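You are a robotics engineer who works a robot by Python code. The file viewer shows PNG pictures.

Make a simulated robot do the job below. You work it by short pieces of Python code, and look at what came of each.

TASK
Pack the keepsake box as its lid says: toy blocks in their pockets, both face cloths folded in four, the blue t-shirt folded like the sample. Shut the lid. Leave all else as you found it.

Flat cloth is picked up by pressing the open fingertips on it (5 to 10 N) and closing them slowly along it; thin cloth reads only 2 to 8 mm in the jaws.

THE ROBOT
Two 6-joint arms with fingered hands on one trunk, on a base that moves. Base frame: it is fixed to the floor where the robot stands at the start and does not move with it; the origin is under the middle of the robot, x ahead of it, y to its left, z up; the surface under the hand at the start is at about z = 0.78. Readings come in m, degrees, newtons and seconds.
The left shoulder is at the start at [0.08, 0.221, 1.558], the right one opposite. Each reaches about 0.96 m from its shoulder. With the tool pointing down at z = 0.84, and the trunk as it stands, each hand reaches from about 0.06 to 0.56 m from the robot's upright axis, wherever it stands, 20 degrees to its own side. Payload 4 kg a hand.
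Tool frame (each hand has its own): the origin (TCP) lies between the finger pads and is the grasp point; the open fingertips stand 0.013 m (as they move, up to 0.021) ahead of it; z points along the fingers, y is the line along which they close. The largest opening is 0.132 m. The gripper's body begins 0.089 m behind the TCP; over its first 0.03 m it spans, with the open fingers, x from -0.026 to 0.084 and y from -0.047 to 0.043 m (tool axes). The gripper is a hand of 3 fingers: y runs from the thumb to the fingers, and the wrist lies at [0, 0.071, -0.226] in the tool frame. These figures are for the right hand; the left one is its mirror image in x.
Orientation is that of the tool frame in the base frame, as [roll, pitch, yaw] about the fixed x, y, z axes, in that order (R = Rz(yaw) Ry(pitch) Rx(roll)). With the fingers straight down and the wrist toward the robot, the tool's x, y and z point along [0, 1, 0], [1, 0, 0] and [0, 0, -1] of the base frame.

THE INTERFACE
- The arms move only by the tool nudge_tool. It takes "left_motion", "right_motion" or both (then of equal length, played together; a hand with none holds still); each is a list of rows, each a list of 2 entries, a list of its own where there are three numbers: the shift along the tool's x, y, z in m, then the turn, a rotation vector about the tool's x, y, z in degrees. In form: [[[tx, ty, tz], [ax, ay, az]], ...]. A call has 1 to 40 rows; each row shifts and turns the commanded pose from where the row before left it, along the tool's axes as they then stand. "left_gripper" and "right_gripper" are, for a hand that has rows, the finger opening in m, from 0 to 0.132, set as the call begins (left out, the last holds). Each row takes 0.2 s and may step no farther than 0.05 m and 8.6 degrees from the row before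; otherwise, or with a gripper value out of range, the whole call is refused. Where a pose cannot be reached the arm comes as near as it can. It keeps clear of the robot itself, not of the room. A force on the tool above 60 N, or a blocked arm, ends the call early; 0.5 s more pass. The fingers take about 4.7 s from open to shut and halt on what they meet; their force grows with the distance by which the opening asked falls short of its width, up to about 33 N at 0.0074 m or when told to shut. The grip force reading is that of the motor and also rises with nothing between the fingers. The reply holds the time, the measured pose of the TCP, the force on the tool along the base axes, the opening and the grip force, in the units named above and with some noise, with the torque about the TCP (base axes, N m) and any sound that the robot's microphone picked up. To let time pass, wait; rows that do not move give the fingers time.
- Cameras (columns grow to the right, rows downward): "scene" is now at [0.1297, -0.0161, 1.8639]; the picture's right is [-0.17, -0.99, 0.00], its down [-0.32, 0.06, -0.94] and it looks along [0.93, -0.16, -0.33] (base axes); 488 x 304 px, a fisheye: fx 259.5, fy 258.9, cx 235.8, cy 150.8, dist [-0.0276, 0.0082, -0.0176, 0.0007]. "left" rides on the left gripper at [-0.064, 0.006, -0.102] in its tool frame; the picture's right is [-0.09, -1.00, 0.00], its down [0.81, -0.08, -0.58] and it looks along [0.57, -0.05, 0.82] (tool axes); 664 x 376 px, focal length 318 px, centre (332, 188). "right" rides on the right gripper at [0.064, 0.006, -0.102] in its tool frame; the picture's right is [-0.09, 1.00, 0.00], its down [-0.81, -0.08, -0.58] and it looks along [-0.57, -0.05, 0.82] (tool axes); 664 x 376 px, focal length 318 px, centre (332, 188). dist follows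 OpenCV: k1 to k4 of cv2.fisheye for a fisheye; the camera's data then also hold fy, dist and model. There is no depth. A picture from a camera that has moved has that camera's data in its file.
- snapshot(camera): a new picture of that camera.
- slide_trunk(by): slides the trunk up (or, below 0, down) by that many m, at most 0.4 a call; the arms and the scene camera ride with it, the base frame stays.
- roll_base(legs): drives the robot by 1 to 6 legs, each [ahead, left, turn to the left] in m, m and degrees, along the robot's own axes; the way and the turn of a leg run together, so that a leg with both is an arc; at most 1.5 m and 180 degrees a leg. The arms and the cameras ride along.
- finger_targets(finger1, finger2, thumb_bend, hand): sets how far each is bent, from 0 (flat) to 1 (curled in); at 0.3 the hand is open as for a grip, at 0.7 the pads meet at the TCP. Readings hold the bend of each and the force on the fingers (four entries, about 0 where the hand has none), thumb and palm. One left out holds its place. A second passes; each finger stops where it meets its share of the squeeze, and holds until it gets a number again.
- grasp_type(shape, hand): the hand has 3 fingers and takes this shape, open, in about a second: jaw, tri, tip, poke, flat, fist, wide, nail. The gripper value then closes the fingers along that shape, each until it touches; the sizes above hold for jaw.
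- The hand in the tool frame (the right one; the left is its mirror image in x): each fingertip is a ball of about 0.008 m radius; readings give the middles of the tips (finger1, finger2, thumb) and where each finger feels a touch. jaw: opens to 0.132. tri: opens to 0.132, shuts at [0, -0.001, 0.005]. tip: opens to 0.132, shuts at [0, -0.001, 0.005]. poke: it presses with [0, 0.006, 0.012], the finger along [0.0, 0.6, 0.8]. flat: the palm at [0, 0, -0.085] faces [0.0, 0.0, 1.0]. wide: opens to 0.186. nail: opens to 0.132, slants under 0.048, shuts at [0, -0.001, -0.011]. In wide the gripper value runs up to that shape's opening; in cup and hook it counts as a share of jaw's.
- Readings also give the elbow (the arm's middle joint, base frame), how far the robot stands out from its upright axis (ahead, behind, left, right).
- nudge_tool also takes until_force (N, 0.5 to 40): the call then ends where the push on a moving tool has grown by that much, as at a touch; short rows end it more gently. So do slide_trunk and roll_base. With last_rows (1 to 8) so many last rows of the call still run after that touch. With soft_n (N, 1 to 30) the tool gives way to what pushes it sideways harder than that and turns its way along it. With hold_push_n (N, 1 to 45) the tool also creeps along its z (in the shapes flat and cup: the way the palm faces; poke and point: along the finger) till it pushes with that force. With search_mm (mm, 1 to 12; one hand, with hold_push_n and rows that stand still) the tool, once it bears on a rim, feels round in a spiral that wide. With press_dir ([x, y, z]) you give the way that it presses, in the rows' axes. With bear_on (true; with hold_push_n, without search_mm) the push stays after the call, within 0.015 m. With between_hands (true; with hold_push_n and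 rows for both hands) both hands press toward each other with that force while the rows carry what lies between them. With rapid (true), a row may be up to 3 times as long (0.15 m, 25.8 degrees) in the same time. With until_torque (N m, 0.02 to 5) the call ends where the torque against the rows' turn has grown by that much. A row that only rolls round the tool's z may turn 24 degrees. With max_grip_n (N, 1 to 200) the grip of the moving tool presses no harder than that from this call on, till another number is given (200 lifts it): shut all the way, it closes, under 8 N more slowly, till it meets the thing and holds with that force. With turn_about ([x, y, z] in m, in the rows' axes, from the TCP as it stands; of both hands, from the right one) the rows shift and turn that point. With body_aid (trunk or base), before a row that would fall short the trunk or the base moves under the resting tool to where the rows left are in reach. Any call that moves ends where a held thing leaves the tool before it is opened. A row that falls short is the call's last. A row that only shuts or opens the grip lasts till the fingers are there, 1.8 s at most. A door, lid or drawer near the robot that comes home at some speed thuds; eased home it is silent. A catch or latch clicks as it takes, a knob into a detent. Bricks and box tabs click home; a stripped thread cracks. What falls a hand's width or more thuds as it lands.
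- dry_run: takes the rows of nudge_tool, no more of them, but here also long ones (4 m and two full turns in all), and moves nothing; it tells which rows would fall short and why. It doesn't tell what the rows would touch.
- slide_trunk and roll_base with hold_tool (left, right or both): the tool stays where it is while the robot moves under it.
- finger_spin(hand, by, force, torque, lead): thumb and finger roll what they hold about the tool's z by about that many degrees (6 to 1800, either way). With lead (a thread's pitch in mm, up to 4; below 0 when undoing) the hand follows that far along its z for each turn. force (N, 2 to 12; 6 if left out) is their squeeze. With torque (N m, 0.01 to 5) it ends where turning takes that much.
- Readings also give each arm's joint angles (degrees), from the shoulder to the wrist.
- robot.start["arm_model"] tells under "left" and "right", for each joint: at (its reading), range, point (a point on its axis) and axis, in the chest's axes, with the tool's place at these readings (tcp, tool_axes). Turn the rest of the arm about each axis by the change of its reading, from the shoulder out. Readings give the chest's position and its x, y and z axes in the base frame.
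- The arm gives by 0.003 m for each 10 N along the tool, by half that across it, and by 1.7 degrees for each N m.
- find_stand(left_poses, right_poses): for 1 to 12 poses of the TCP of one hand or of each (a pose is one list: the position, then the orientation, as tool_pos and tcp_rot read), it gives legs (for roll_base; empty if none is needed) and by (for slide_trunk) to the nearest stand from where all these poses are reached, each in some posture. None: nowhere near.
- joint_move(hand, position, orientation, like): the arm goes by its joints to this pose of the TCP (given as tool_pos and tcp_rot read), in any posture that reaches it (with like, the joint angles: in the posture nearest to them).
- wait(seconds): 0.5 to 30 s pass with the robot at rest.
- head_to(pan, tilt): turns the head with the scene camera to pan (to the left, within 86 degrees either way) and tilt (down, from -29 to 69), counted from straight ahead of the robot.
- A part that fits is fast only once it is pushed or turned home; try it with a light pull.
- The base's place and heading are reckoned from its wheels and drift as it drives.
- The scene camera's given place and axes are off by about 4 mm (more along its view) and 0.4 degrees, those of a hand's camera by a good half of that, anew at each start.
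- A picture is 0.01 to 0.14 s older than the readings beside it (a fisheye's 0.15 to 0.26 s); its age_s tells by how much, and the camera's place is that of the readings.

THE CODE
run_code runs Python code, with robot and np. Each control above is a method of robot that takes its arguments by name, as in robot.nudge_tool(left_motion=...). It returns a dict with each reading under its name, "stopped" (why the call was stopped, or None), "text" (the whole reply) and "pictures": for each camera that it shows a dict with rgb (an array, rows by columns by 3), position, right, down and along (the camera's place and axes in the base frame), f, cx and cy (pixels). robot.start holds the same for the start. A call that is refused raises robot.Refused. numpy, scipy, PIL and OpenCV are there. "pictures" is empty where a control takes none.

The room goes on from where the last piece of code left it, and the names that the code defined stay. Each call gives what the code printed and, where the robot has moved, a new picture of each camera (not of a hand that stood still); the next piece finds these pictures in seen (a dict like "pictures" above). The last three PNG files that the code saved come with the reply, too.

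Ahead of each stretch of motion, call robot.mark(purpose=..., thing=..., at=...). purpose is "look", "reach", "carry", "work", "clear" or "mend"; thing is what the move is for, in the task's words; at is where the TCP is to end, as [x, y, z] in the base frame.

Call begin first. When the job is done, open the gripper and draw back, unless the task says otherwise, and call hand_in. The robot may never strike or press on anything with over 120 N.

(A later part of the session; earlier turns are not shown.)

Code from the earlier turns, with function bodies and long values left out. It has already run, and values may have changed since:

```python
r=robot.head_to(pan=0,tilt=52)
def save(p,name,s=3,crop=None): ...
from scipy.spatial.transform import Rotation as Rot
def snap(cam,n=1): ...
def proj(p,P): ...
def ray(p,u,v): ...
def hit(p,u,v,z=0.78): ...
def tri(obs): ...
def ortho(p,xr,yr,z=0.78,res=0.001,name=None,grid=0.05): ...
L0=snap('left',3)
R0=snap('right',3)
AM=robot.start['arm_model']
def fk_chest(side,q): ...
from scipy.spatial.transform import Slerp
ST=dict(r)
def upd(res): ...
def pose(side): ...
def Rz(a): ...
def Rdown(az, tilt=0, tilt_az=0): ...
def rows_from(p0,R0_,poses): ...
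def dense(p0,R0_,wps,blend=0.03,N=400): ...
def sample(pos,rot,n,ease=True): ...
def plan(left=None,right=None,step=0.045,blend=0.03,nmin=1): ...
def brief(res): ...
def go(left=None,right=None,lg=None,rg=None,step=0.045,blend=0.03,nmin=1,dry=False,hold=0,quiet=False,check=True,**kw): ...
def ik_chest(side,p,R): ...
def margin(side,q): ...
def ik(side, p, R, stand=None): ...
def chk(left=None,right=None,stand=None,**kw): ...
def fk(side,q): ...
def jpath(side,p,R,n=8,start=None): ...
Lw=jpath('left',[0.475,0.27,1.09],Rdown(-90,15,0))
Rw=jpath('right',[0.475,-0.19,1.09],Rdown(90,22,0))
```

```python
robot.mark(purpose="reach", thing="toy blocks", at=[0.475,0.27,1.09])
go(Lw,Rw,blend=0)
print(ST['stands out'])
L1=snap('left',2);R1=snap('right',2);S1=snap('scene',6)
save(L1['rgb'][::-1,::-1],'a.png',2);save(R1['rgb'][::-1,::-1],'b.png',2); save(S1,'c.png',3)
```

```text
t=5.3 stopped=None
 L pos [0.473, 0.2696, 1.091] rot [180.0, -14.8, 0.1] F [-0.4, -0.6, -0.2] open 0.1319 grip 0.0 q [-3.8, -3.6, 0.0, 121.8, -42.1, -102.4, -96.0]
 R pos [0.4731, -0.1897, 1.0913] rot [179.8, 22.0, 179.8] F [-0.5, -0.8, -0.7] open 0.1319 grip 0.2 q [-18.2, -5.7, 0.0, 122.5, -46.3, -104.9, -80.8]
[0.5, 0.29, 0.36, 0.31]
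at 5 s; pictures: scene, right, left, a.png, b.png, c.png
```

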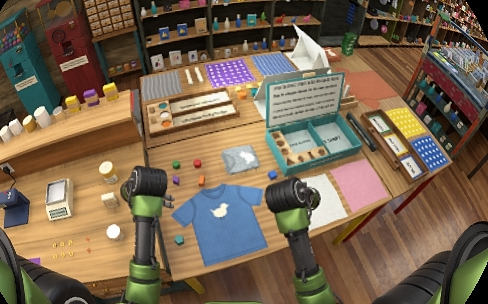

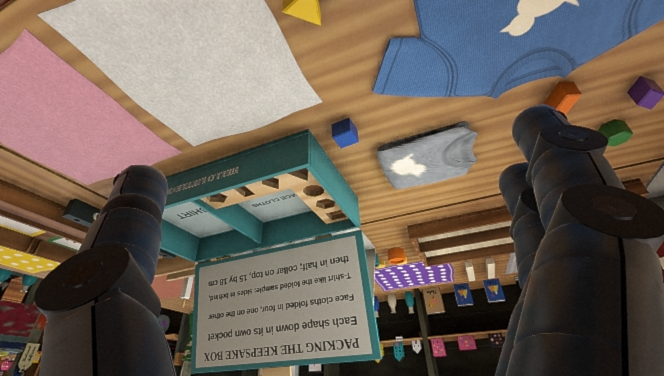

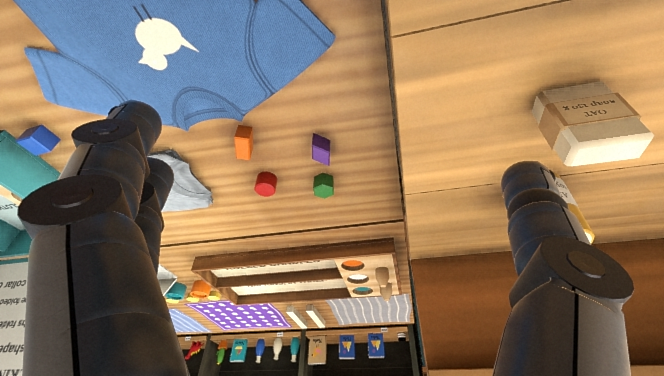

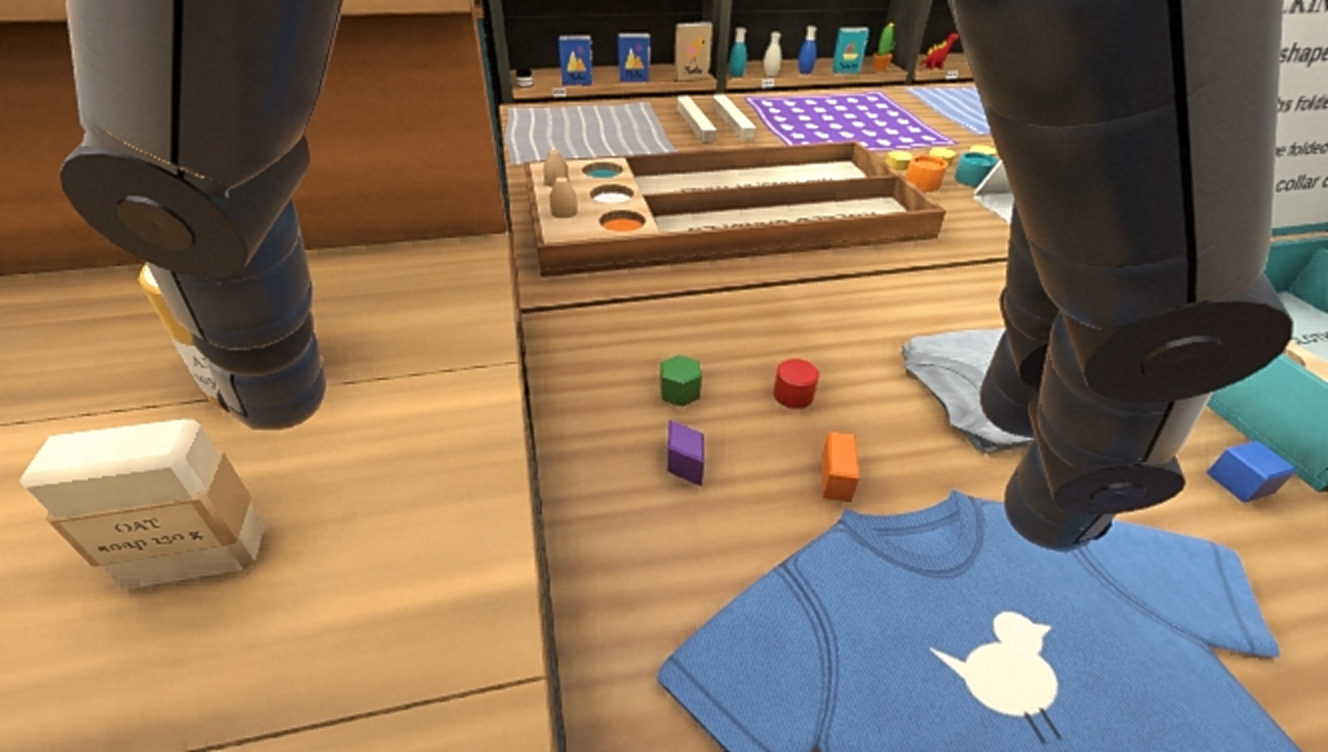

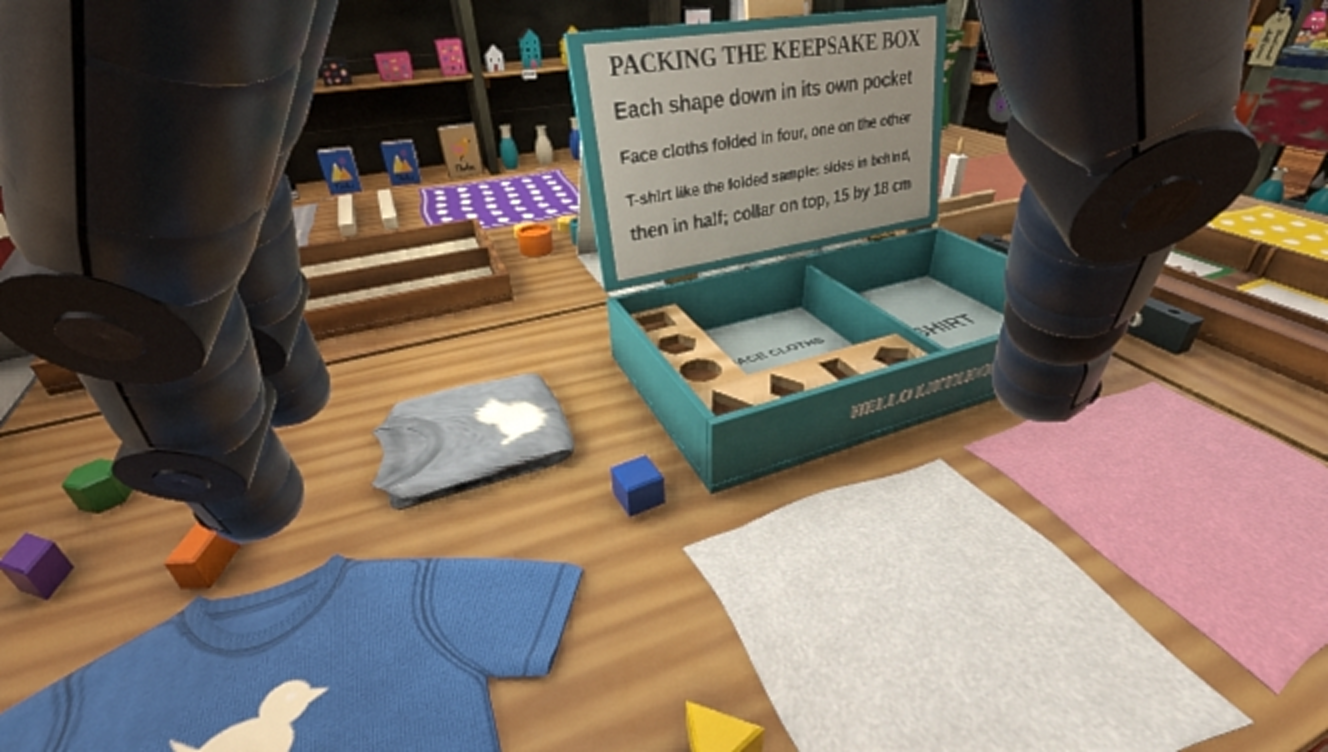

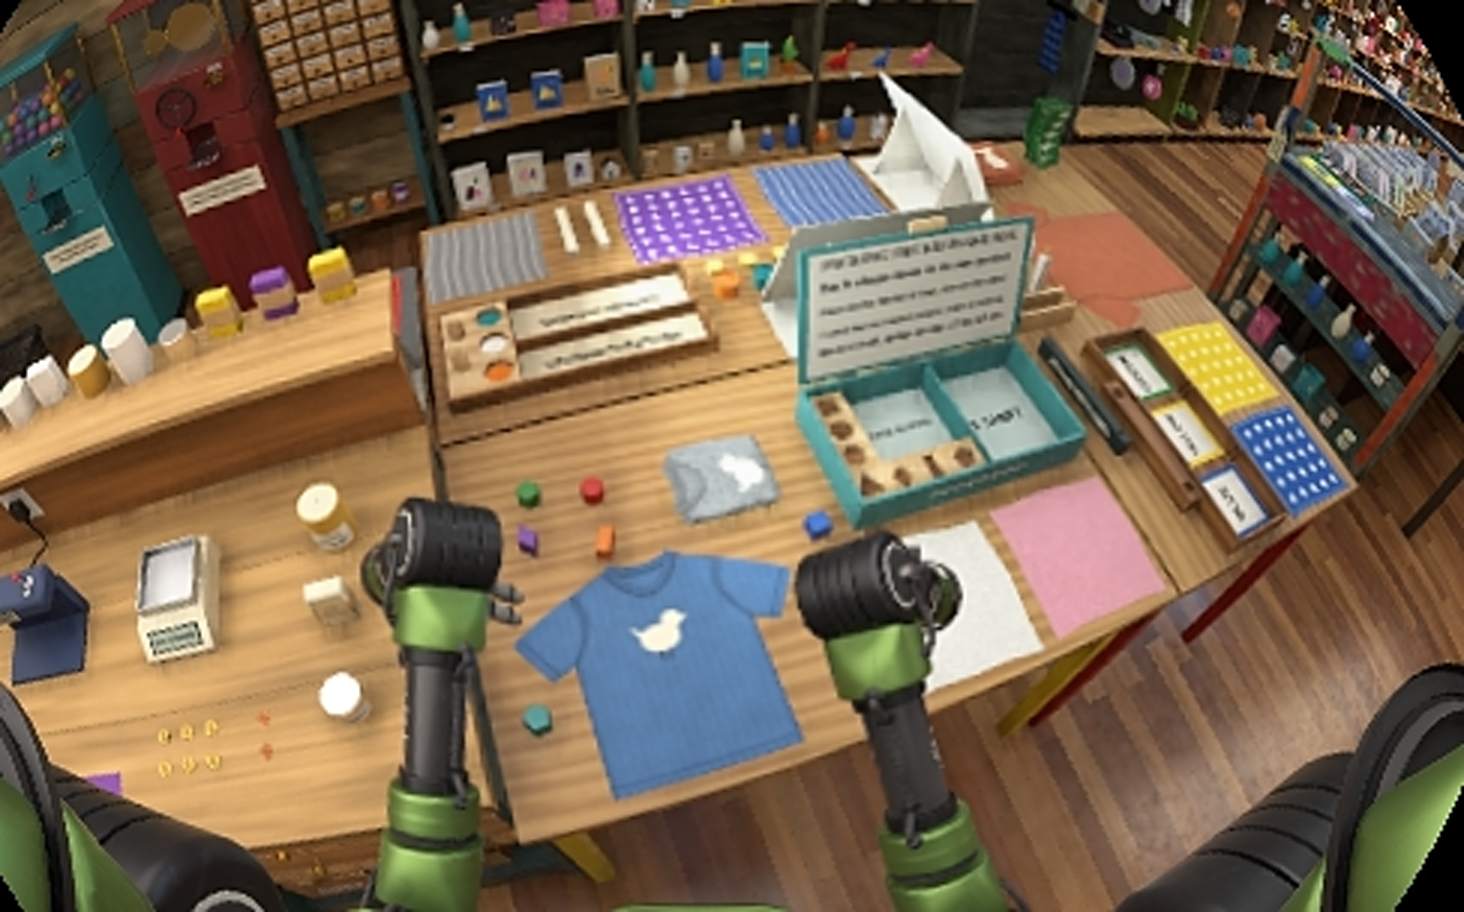

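```python
def f2(u,v): # from the flipped 2x picture to raw pixel
    return 663-(u/2-0.25),375-(v/2-0.25)
def s3(u,v): return u/3-0.333,v/3-0.333
HD=18.5
def T(P): return Rz(-HD).apply(P).round(4)
for nm,obs in {
 'shirt sleeve R top':[(L1,*f2(1232,547)),(R1,*f2(583,568))],
 'shirt sleeve R bot':[(L1,*f2(1279,656)),(R1,*f2(549,676))],
 'collar R':[(L1,*f2(953,490)),(R1,*f2(334,555))],
 'collar L':[(L1,*f2(846,510)),(R1,*f2(198,596))],
 'beak':[(L1,*f2(1052,626)),(R1,*f2(329,689))],
 'white c':[(R0,479,44),(R1,*f2(684,549))],
 'white c2':[(R0,508,257),(R1,*f2(940,459))],
 'white c3':[(R0,311,304),(R1,*f2(1252,722))],
 'box FL bottom':[(R0,544,79),(R1,*f2(712,491))],
 'box FL top':[(R0,619,109),(R1,*f2(709,424))],
 'box BL top':[(S1,*s3(800,393)),(R1,*f2(608,299))],
 'lid TL':[(S1,*s3(799,252)),(R1,*f2(568,33))],
 'lid TR':[(S1,*s3(1034,218)),(R1,*f2(945,5))],
 'box BR top':[(S1,*s3(1016,339)),(R1,*f2(940,228))],
 'red top':[(S1,*s3(591,486)),(L1,*f2(796,372))],
 'green top':[(R1,*f2(91,475)),(L1,*f2(681,368))],
 'circle pocket':[(S1,*s3(855,455)),(R1,*f2(701,369))],
 'hex pocket':[(S1,*s3(841,429)),(R1,*f2(677,343))],
 }.items():
    X,e=tri(obs); print(nm,T(X),np.round(e,4))
def orthoT(p,ur,vr,z=0.78,res=0.001,name=None,grid=0.05,hd=None,org=(0,0)):
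    C=Rz(-(HD if hd is None else hd)); q=dict(p)
    q['position']=C.apply(np.array(p['position'])-[org[0],org[1],0])
    for k in('right','down','along'): q[k]=C.apply(p[k])
    return ortho(q,ur,vr,z,res,name,grid)
orthoT(S1,(0.28,1.0),(-1.02,0.2),0.777,name='a.png');
orthoT(R1,(0.58,0.92),(-0.78,-0.42),0.83,res=0.0004,name='b.png');
```

```text
shirt sleeve R top [ 0.6207 -0.353   0.7824] [0.0006 0.0006]
shirt sleeve R bot [ 0.5466 -0.3072  0.7835] [0.0007 0.0007]
collar R [ 0.7139 -0.1802  0.7831] [0.0021 0.0021]
collar L [ 0.7144 -0.0879  0.7832] [0.0027 0.0027]
beak [ 0.5963 -0.1777  0.7839] [0.0012 0.0012]
white c [ 0.6082 -0.4316  0.7793] [0.001 0.001]
white c2 [ 0.5988 -0.675   0.7872] [0.0019 0.0019]
white c3 [ 0.3496 -0.6678  0.7855] [0.0012 0.0012]
box FL bottom [ 0.6486 -0.4763  0.7871] [0.0007 0.0007]
box FL top [ 0.6582 -0.4789  0.852 ] [0.0021 0.0021]
box BL top [ 0.8835 -0.4645  0.861 ] [0.0084 0.0084]
lid TL [ 0.951  -0.4703  1.1055] [0.0088 0.0088]
lid TR [ 0.9384 -0.9141  1.106 ] [0.0053 0.0053]
box BR top [ 0.8808 -0.9134  0.8623] [0.0063 0.0063]
red top [ 0.8278 -0.084   0.8279] [0.0024 0.0024]
green top [0.8713 0.0038 0.8113] [0.0016 0.0016]
circle pocket [ 0.7458 -0.5055  0.8411] [0.0081 0.0081]
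hex pocket [ 0.8069 -0.509   0.836 ] [0.0081 0.0081]
at 5 s; pictures: a.png, b.png
```

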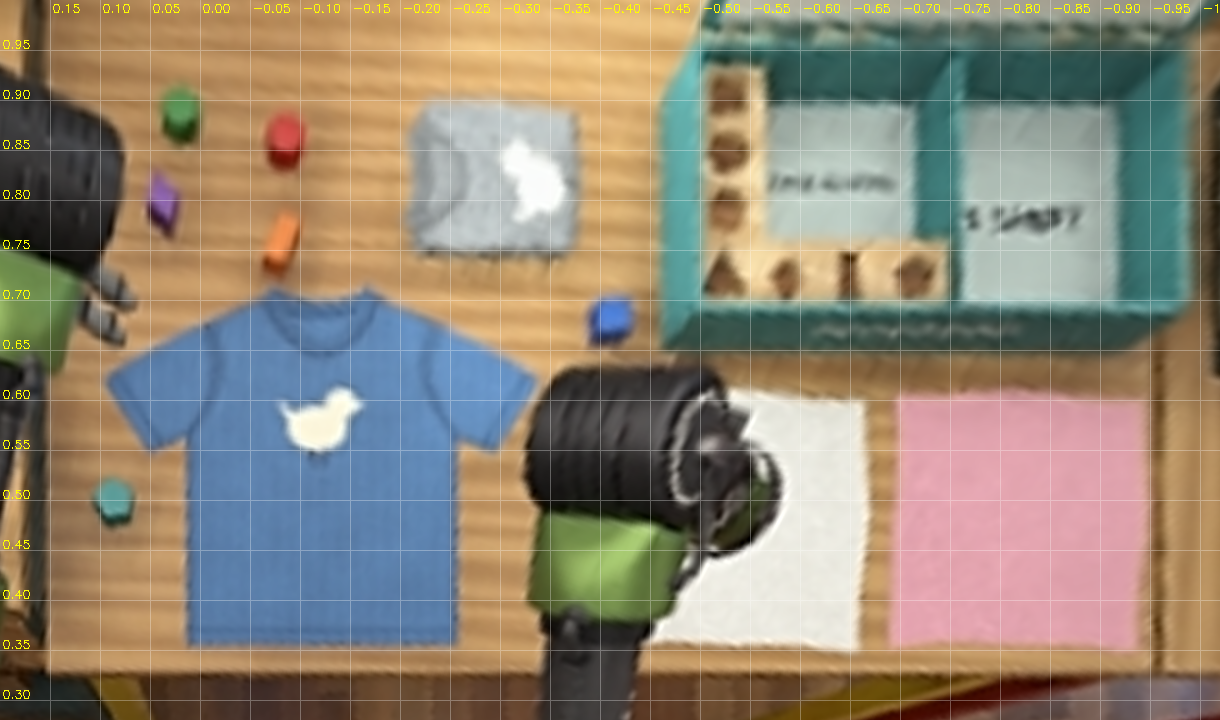

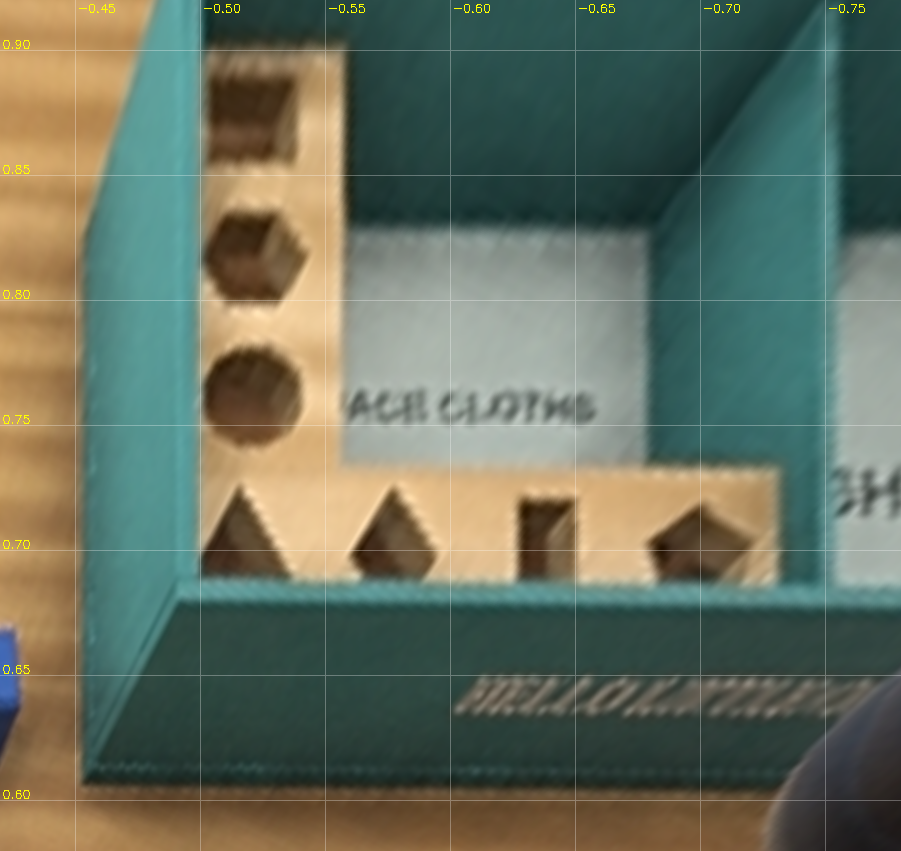

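```python
def azs(side,p,stand,tilt=0,mg=3):
    ok=[a for a in range(-180,180,10) if margin(side,ik(side,p,Rdown(a,tilt,0),stand))>mg]
    if not ok: return '-'
    s=[];st=ok[0];pv=ok[0]
    for a in ok[1:]+[999]:
        if a!=pv+10: s.append('%d..%d'%(st,pv));st=a
        pv=a
    return ' '.join(s)
blocks={'teal':(0.485,0.083),'green':(0.865,0.015),'purple':(0.775,0.033),'red':(0.835,-0.083),'orange':(0.738,-0.082),'blue':(0.665,-0.405),'yellow':(0.445,-0.37)}
pk={'tri':(0.69,-0.512),'circ':(0.75,-0.512),'hex':(0.807,-0.512),'sq':(0.865,-0.512),'rh':(0.69,-0.572),'rect':(0.69,-0.633),'pent':(0.69,-0.695)}
for stand in [(0.15,-0.45,0,1.33),(0.15,-0.42,0,1.28),(0.17,-0.45,0,1.38)]:
    print(stand)
    for k,v in blocks.items(): print('  ',k,'L',azs('left',[*v,0.805],stand),'| hi',azs('left',[*v,0.92],stand),'| R',azs('right',[*v,0.805],stand))
    for k,v in pk.items(): print('  ',k,'L',azs('left',[*v,0.86],stand),'| hi',azs('left',[*v,0.92],stand),'| R',azs('right',[*v,0.86],stand))
orthoT(L1,(0.68,0.92),(-0.14,0.1),0.81,res=0.0003,name='a.png',grid=0.02);
orthoT(L0,(0.42,0.92),(-0.04,0.16),0.81,res=0.0005,name='b.png',grid=0.02);
orthoT(R0,(0.38,0.72),(-0.5,-0.3),0.81,res=0.0004,name='c.png',grid=0.02);
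```

```text
(0.15, -0.45, 0, 1.33)
   teal L -180..-140 -120..-40 140..170 | hi -180..-150 -110..-70 170..170 | R -
   green L -180..-170 -150..-100 140..170 | hi -180..-170 -140..-60 110..170 | R -
   purple L -180..-170 -140..-30 80..170 | hi -180..-170 -140..-60 110..170 | R -
   red L -180..-180 -150..-60 80..170 | hi -180..-180 -150..-70 100..170 | R -
   orange L -180..-180 -150..-60 90..170 | hi -180..-180 -150..-90 120..170 | R -
   blue L -180..-110 60..140 170..170 | hi -180..-130 90..140 170..170 | R -180..-160 -130..-50 110..170
   yellow L -180..-130 60..130 160..170 | hi - | R -180..-140 -110..-40 150..170
   tri L -180..-120 60..130 160..170 | hi -180..-130 70..130 160..170 | R -180..-180 -150..-80 110..170
   circ L -180..-110 50..140 170..170 | hi -180..-120 60..140 170..170 | R -180..-180 -150..-70 100..170
   hex L -180..-90 40..140 170..170 | hi -180..-100 50..140 170..170 | R -180..-180 -150..-60 90..170
   sq L -180..-140 90..140 170..170 | hi -180..-120 70..140 170..170 | R -180..-180 -150..-60 90..170
   rh L -180..-120 50..130 160..170 | hi -180..-130 60..130 160..170 | R -180..-180 -150..-90 110..170
   rect L -180..-110 30..120 150..170 | hi -180..-130 40..120 150..170 | R -160..-90 100..170
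   pent L -180..-120 30..120 150..170 | hi -180..-110 20..120 150..170 | R -170..-100 100..160
(0.15, -0.42, 0, 1.28)
   teal L -180..-150 -120..-60 150..170 | hi -180..-150 -110..-80 | R -
   green L -180..-180 -150..-70 110..170 | hi -180..-180 -150..-50 80..170 | R -
   purple L -180..-170 -140..-50 100..170 | hi -180..-170 -140..-80 120..170 | R -
   red L -180..-180 -150..-50 70..170 | hi -150..-80 110..170 | R -
   orange L -180..-180 -150..-80 100..170 | hi -180..-180 -150..-100 130..170 | R -
   blue L -180..-120 70..140 170..170 | hi -180..-140 90..140 170..170 | R -180..-170 -140..-60 120..170
   yellow L -180..-150 70..130 160..170 | hi - | R -180..-140 -110..-50 160..170
   tri L -180..-130 60..130 160..170 | hi -180..-140 70..130 160..170 | R -180..-180 -150..-90 120..170
   circ L -180..-120 50..130 160..170 | hi -180..-130 70..130 170..170 | R -180..-180 -150..-90 110..170
   hex L -180..-90 40..140 170..170 | hi -180..-110 50..140 170..170 | R -180..-180 -150..-80 100..170
   sq L -180..-140 80..140 170..170 | hi -180..-120 70..140 170..170 | R -180..-180 -150..-40 70..170
   rh L -180..-130 50..130 160..170 | hi -180..-140 60..120 160..170 | R -150..-100 120..170
   rect L -180..-120 30..120 150..170 | hi -180..-130 50..120 150..170 | R -160..-110 110..160
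   pent L -180..-130 40..120 150..170 | hi -180..-120 20..120 150..170 | R -170..-110 100..160
(0.17, -0.45, 0, 1.38)
   teal L -180..-140 -110..-30 130..170 | hi -180..-140 -110..-50 160..170 | R -
   green L -180..-170 -150..-100 150..170 | hi -180..-170 -140..-60 100..170 | R -
   purple L -180..-170 -140..-30 90..170 | hi -180..-170 -140..-50 110..170 | R -
   red L -180..-180 -150..-60 90..170 | hi -180..-180 -150..-60 90..170 | R -
   orange L -180..-180 -150..-50 80..170 | hi -180..-180 -150..-80 110..170 | R -
   blue L -180..-100 50..140 170..170 | hi -180..-120 80..140 170..170 | R -180..-160 -130..-40 100..170
   yellow L -180..-120 50..130 160..170 | hi -180..-150 80..110 170..170 | R -180..-140 -110..-30 140..170
   tri L -180..-110 50..130 160..170 | hi -180..-130 60..130 160..170 | R -180..-170 -150..-70 110..170
   circ L -180..-100 40..140 160..170 | hi -180..-110 50..140 170..170 | R -180..-180 -150..-60 100..170
   hex L -180..-100 40..140 170..170 | hi -180..-90 40..140 170..170 | R -180..-180 -150..-50 80..170
   sq L -180..-140 90..140 170..170 | hi -180..-120 70..140 170..170 | R -180..-180 -150..-60 90..170
   rh L -180..-110 30..130 160..170 | hi -180..-130 50..130 160..170 | R -180..-180 -150..-80 100..170
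   rect L -180..-80 -10..120 150..170 | hi -180..-120 40..120 150..170 | R -160..-80 90..170
   pent L -180..-130 40..120 150..170 | hi -180..-110 20..120 150..170 | R -170..-90 90..160
at 5 s; pictures: a.png, b.png, c.png
```

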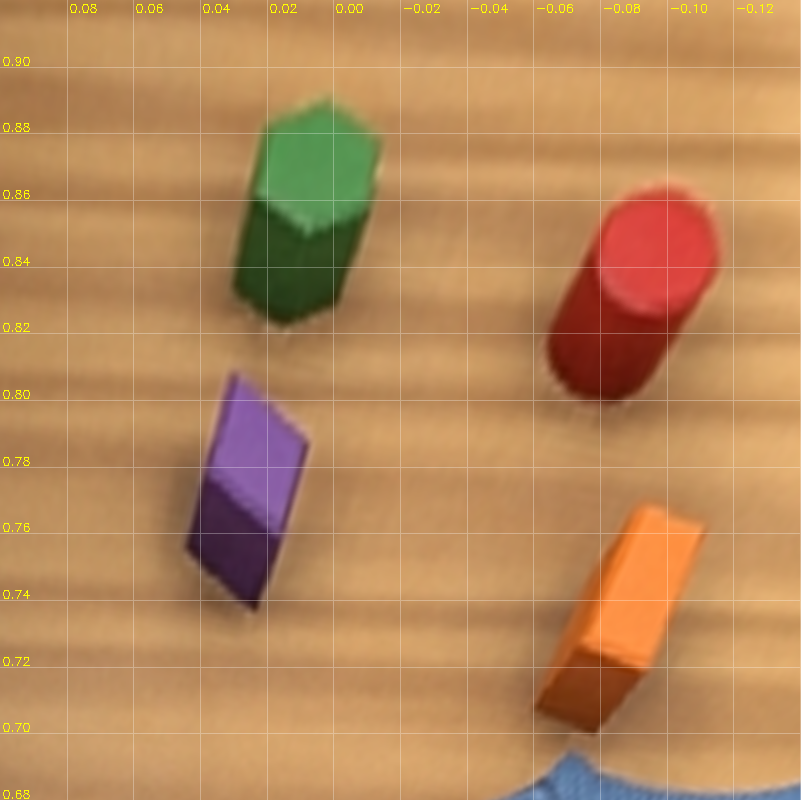

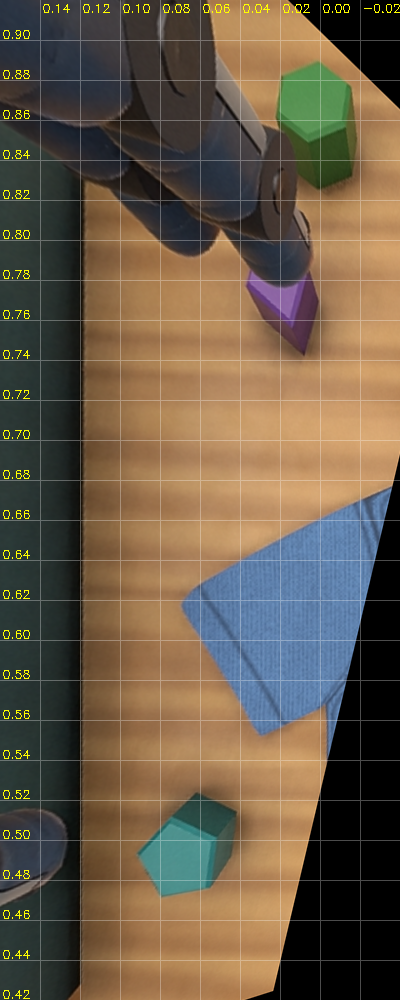

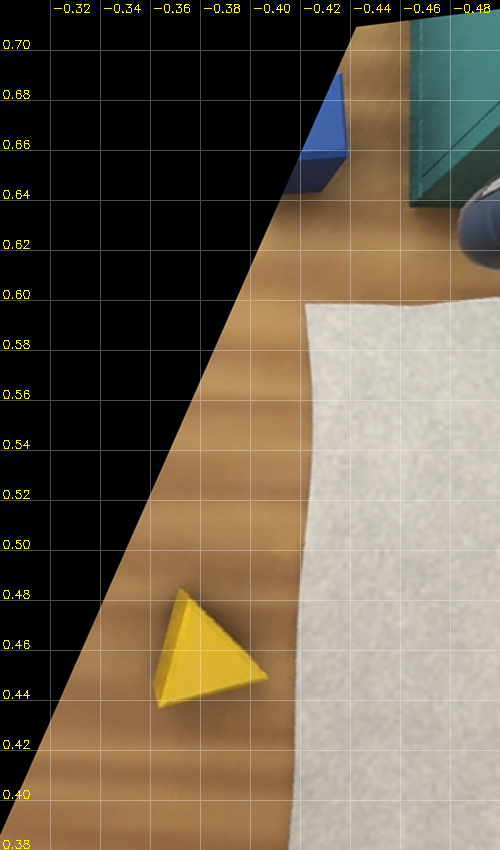

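```python
robot.mark(purpose="reach", thing="toy blocks", at=[0.66,0.03,1.09])
res=upd(robot.roll_base(legs=[[0.231,-0.420,18.5]]))
print(res['text'])
L2=snap('left',3);R2=snap('right',3);S2=snap('scene',8)
save(L2['rgb'][::-1,::-1],'a.png',2);save(R2['rgb'][::-1,::-1],'b.png',2); save(S2,'c.png',3)
```

```text
time: 8.7
left_tool_pos: [0.6715, 0.0247, 1.0914]
left_tcp_rot: [180.0, -14.8, 17.7]
left_wrist_force: [0.1, -0.6, 0.1]
left_wrist_torque: [0.07, 0.0, -0.02]
left_opening: 0.1319
left_grip_force: 0.1
left_shape: jaw
left_bend: [0.3, 0.3, 0.3]
left_finger forces: [0.0, 0.1, 0.0, 0.0, 0.0, 0.0]
left_fingertips: [[-0.0116, 0.074, 0.005], [0.0121, 0.0737, 0.0057], [0.0, -0.0745, 0.0034]]
left_joint angles: [-3.9, -3.6, 0.0, 121.9, -42.1, -102.5, -96.0]
left_elbow: [0.325, -0.136, 1.182]
right_tool_pos: [0.8102, -0.4133, 1.0914]
right_tcp_rot: [-180.0, 22.0, -162.6]
right_wrist_force: [-0.9, -1.0, -0.5]
right_wrist_torque: [0.12, -0.16, 0.08]
right_opening: 0.1319
right_grip_force: 0.0
right_shape: jaw
right_bend: [0.3, 0.3, 0.3]
right_finger forces: [0.0, 0.0, 0.0, 0.0, 0.0, 0.0]
right_fingertips: [[0.0116, 0.0743, 0.0049], [-0.0122, 0.0742, 0.005], [0.0004, -0.0748, 0.0039]]
right_joint angles: [-18.3, -5.8, 0.0, 122.5, -46.5, -104.9, -80.9]
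right_elbow: [0.444, -0.56, 1.181]
trunk travel left (down, up): [-0.811, 0.029]
robot x, y, heading: [0.3042, -0.374, 17.4]
stands out: [0.5, 0.29, 0.36, 0.31]
chest position: [0.3048, -0.3738, 1.5582]
chest axes: [[0.9534, 0.3016, -0.0022], [-0.3016, 0.9534, 0.0005], [0.0023, 0.0002, 1.0]]
head pan, tilt: [0.0, 51.9]
at 9 s; pictures: scene, right, left, a.png, b.png, c.png
```

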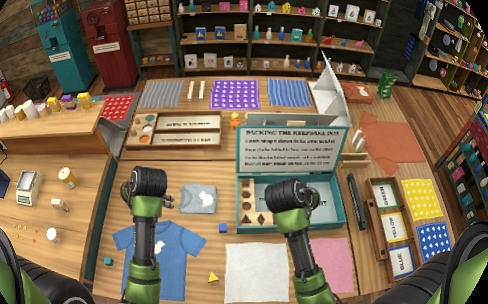

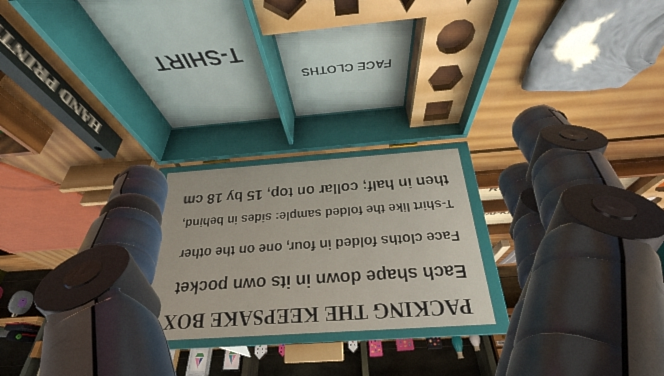

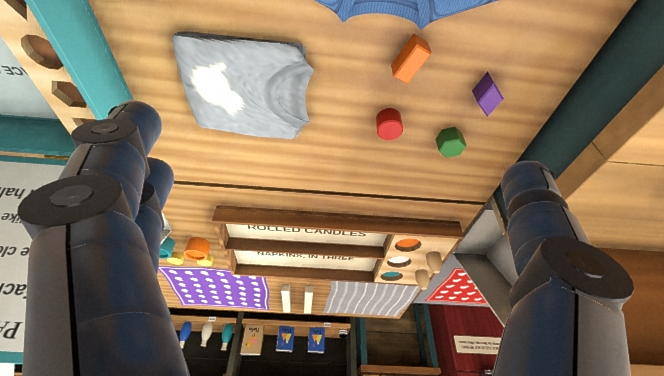

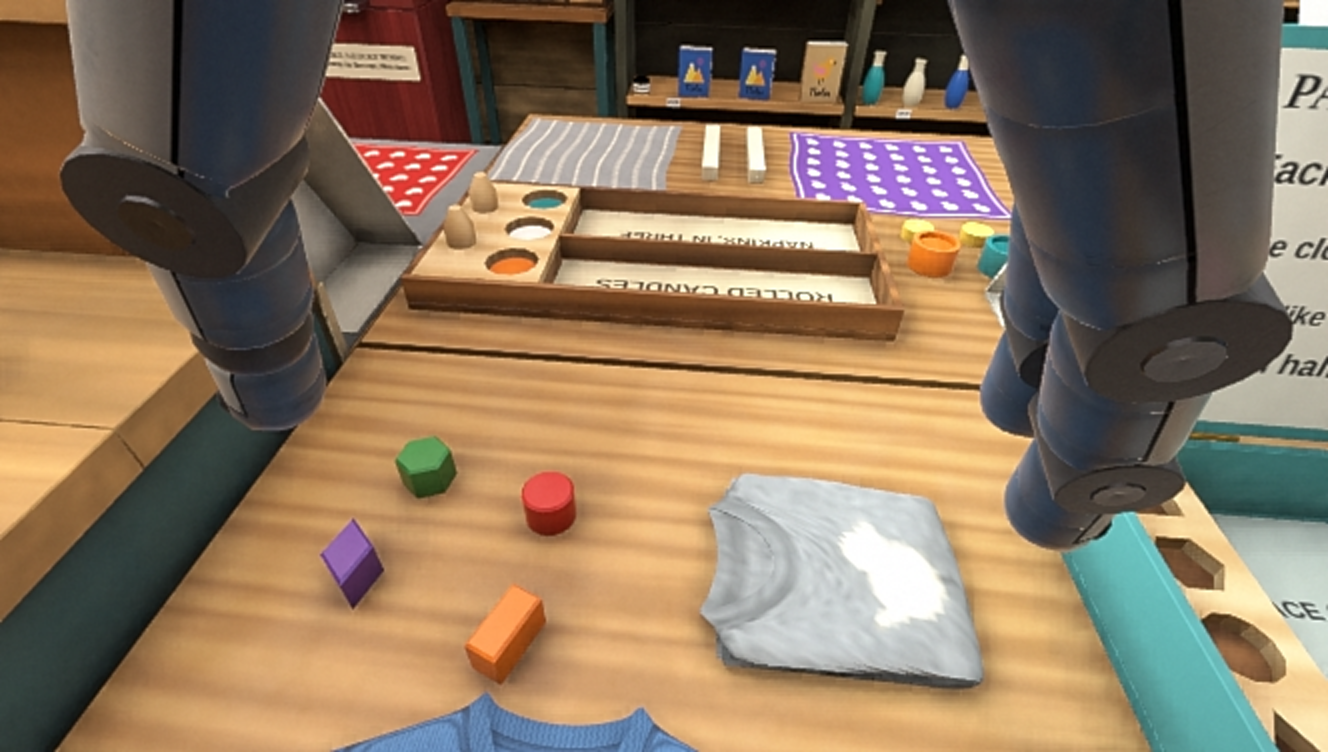

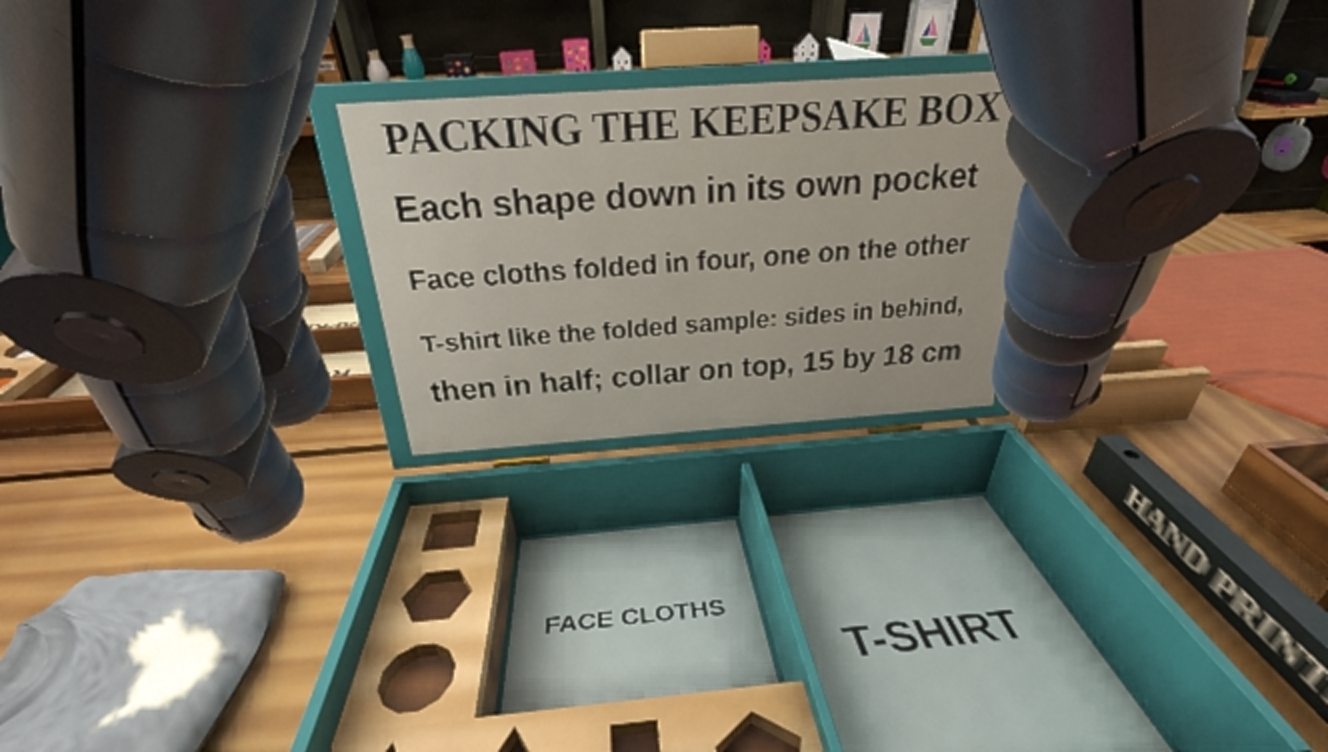

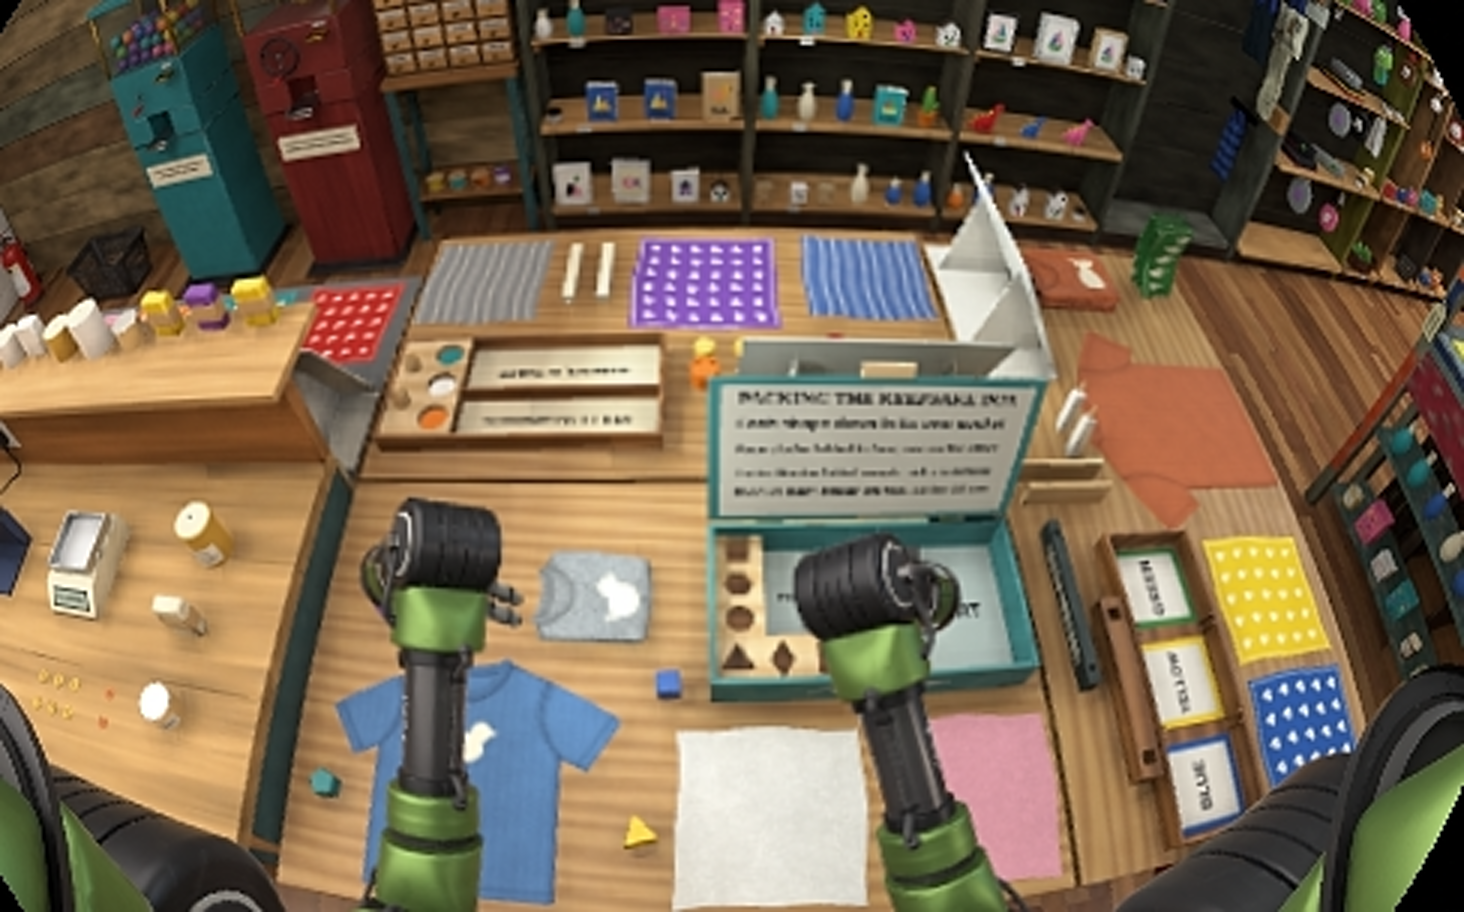

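```python
def toT(p):
    C=Rz(-HD); q=dict(p)
    for k in('position','right','down','along'): q[k]=C.apply(p[k])
    return q
_snap=snap
def snap(cam,n=2):
    p=toT(_snap(cam,n))
    if cam!='scene': p['tool']=pose(cam); p['side']=cam
    return p
def pose(side):
    return Rz(-HD).apply(ST[side+'_tool_pos']), Rz(-HD)*Rot.from_euler('xyz',ST[side+'_tcp_rot'],degrees=True)
def chestT():
    return Rz(-HD).apply(ST['chest position']), Rz(-HD)*Rot.from_matrix(np.array(ST['chest axes']).T)
def ik(side,p,R,stand=None):
    if stand is None: c,C=chestT()
    else: C=Rz(stand[2]); c=np.array([stand[0],stand[1],stand[3]])
    return ik_chest(side,C.inv().apply(np.array(p)-c),C.inv()*R)
def fk(side,q):
    c,C=chestT(); T_,_=fk_chest(side,q); return c+C.apply(T_[:3,3]), C*Rot.from_matrix(T_[:3,:3])
def mark(purpose,thing,at): robot.mark(purpose=purpose,thing=thing,at=[float(v) for v in Rz(HD).apply(at).round(3)])
def azt(R):
    y=R.apply([0,1,0]); z=R.apply([0,0,1]); return round(float(np.degrees(np.arctan2(y[1],y[0]))),1), round(float(np.degrees(np.arccos(-z[2]))),1)
def brief(res):
    s='t=%.1f stopped=%s chest %s'%(res['time'],res['stopped'],chestT()[0].round(3))
    for side in('left','right'):
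        p,R=pose(side)
        s+='\n %s pos %s az,tilt %s F %s open %.4f grip %.1f q %s'%(side[0].upper(),p.round(4),azt(R),Rz(-HD).apply(ST[side+'_wrist_force']).round(1),ST[side+'_opening'],ST[side+'_grip_force'],ST[side+'_joint angles'])
    for l in res['text'].split('\n'):
        if any(w in l for w in('sound','short','heard','note','felt')): s+='\n  '+l
    print(s)
L2,R2,S2=toT(L2),toT(R2),toT(S2)
L2['tool']=pose('left');R2['tool']=pose('right');L2['side']='left';R2['side']='right'
brief(res)
for nm,obs in {
 'hex v1':[(L2,*f2(1224,566)),(R2,*f2(459,568))],
 'sample corner':[(L2,*f2(934,497)),(R2,*f2(90,574))],
 'lid':[(S2,*s3(712,378)),(R2,*f2(312,85))],
 'rim BL':[(S2,*s3(709,523)),(R2,*f2(395,477))],
 'rim BR':[(S2,*s3(1003,516)),(R2,*f2(1015,423))],
 'circle':[(L2,*f2(1243,649)),(R2,*f2(416,678)),(S2,*s3(740,618))],
 'hex':[(L2,*f2(1187,563)),(R2,*f2(436,595)),(S2,*s3(738,583))],
 }.items():
    X,e=tri(obs); print(nm,X.round(4),np.round(e,4))
ortho(R2,(0.66,0.92),(-0.80,-0.44),0.835,res=0.0003,name='a.png',grid=0.02);
ortho(L2,(0.66,0.92),(-0.62,-0.44),0.835,res=0.0003,name='b.png',grid=0.02);
ortho(S2,(0.28,1.0),(-1.02,0.2),0.78,name='c.png');
```

```text
t=8.7 stopped=None chest [ 0.17  -0.451  1.558]
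 L pos [ 0.6446 -0.1896  1.0914] az,tilt (-90.8, 14.8) F [-0.1 -0.6  0.1] open 0.1319 grip 0.1 q [-3.9, -3.6, 0.0, 121.9, -42.1, -102.5, -96.0]
 R pos [ 0.6372 -0.649   1.0914] az,tilt (88.9, 22.0) F [-1.2 -0.7 -0.5] open 0.1319 grip 0.0 q [-18.3, -5.8, 0.0, 122.5, -46.5, -104.9, -80.9]
hex v1 [ 0.8139 -0.5305  0.8425] [0.0087 0.0087]
sample corner [ 0.8071 -0.3391  0.8858] [0.0026 0.0026]
lid [ 0.9541 -0.4741  1.1061] [0.0072 0.0072]
rim BL [ 0.905  -0.4675  0.8492] [0.0064 0.0064]
rim BR [ 0.873  -0.9102  0.8812] [0.0058 0.0058]
circle [ 0.7549 -0.5101  0.8322] [0.0019 0.0058 0.007 ]
hex [ 0.8107 -0.5099  0.832 ] [0.0018 0.0061 0.0073]
at 9 s; pictures: a.png, b.png, c.png
```

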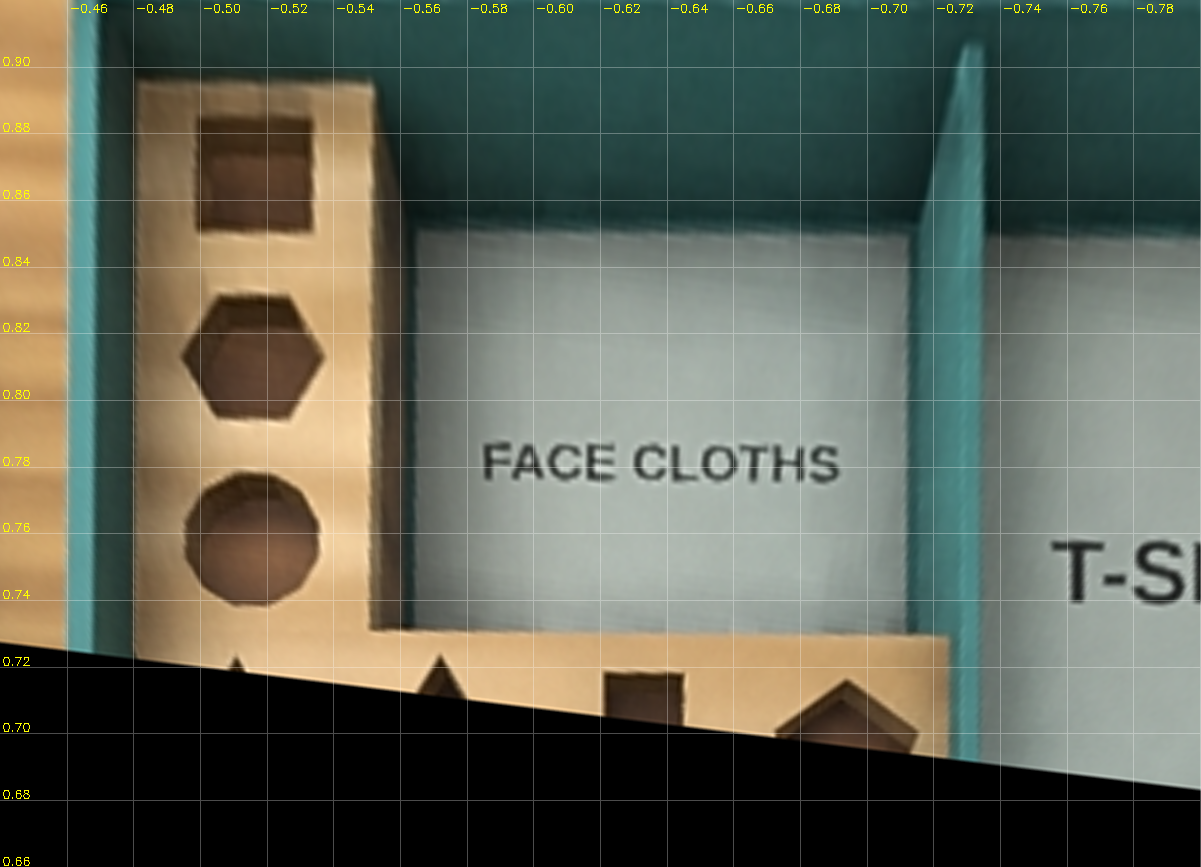

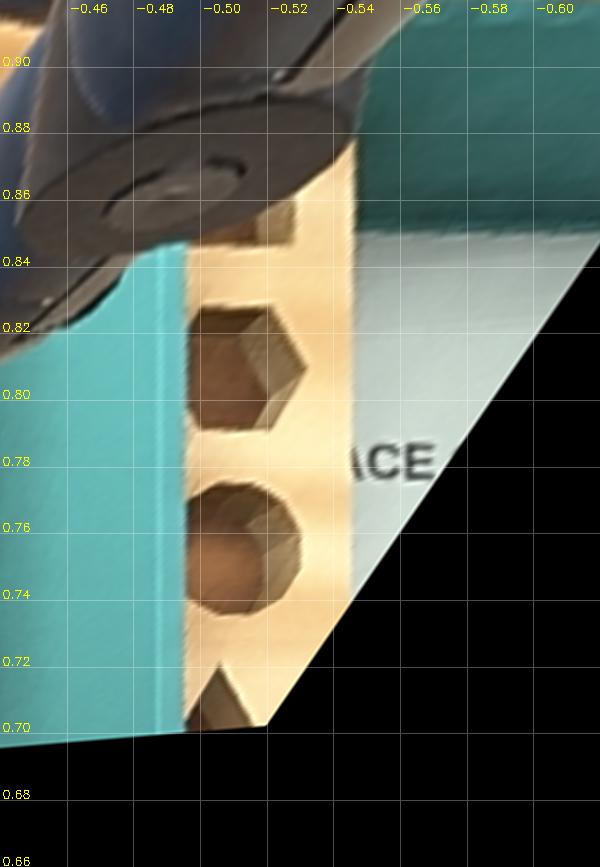

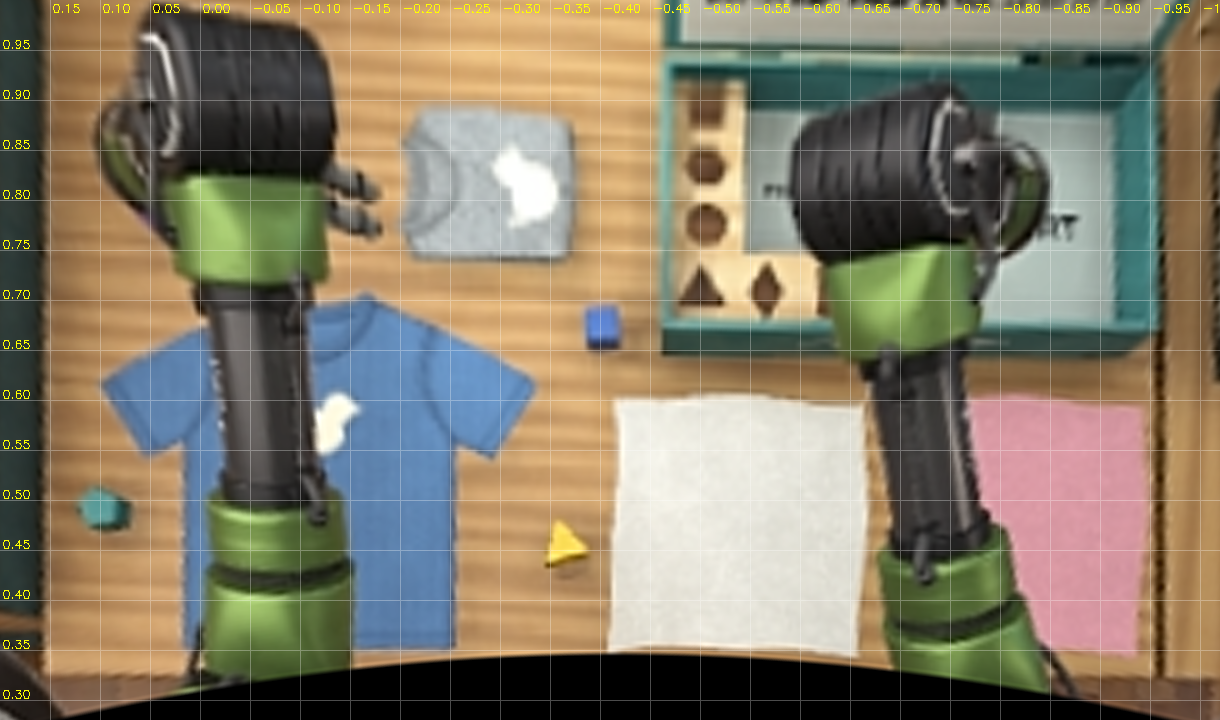

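```python
for cz in (1.36,1.40,1.44,1.48):
    st=(0.17,-0.451,-1.1,cz)
    print(cz,[int(margin('right',ik('right',p,R,st))) for p,R in [([0.45,-0.372,0.808],Rdown(136)),([0.45,-0.372,0.86],Rdown(136)),([0.45,-0.372,0.89],Rdown(136)),([0.695,-0.513,0.85],Rdown(120)),([0.695,-0.513,0.91],Rdown(120)),([0.665,-0.405,0.808],Rdown(93)),([0.665,-0.405,0.90],Rdown(93)),([0.867,-0.513,0.85],Rdown(90)),([0.867,-0.513,0.90],Rdown(90))]])
    print('   L',[int(margin('left',ik('left',p,R,st))) for p,R in [([0.45,-0.372,0.808],Rdown(-107)),([0.45,-0.372,0.86],Rdown(-107)),([0.695,-0.513,0.85],Rdown(-120)),([0.695,-0.513,0.91],Rdown(-120)),([0.695,-0.633,0.85],Rdown(-90)),([0.695,-0.633,0.90],Rdown(-90)),([0.695,-0.572,0.85],Rdown(-123)),([0.695,-0.693,0.85],Rdown(-144)),([0.865,0.01,0.808],Rdown(-158)),([0.865,0.01,0.808],Rdown(-98)),([0.812,-0.513,0.85],Rdown(180))]])
save(L2['rgb'][::-1,::-1],'a.png',6,(140,200,310,355))
```

```text
1.36 [1, -4, -8, 13, 6, -1, -12, -99, 13]
   L [-5, -12, 8, 2, 2, -6, 10, 27, -6, 30, 24]
1.4 [6, 0, -3, 17, 10, 4, -8, -99, -99]
   L [0, -7, 13, 6, -99, 0, 15, 26, -6, -99, 27]
1.44 [11, 5, 1, 22, 15, 10, -3, -99, -99]
   L [4, -2, 19, 11, -99, -99, 21, -99, -6, -99, 31]
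1.48 [17, 10, 6, 28, 20, 19, 2, -99, -99]
   L [10, 3, 25, 16, -99, -99, 28, -99, -99, -99, 36]
at 9 s; pictures: a.png
```

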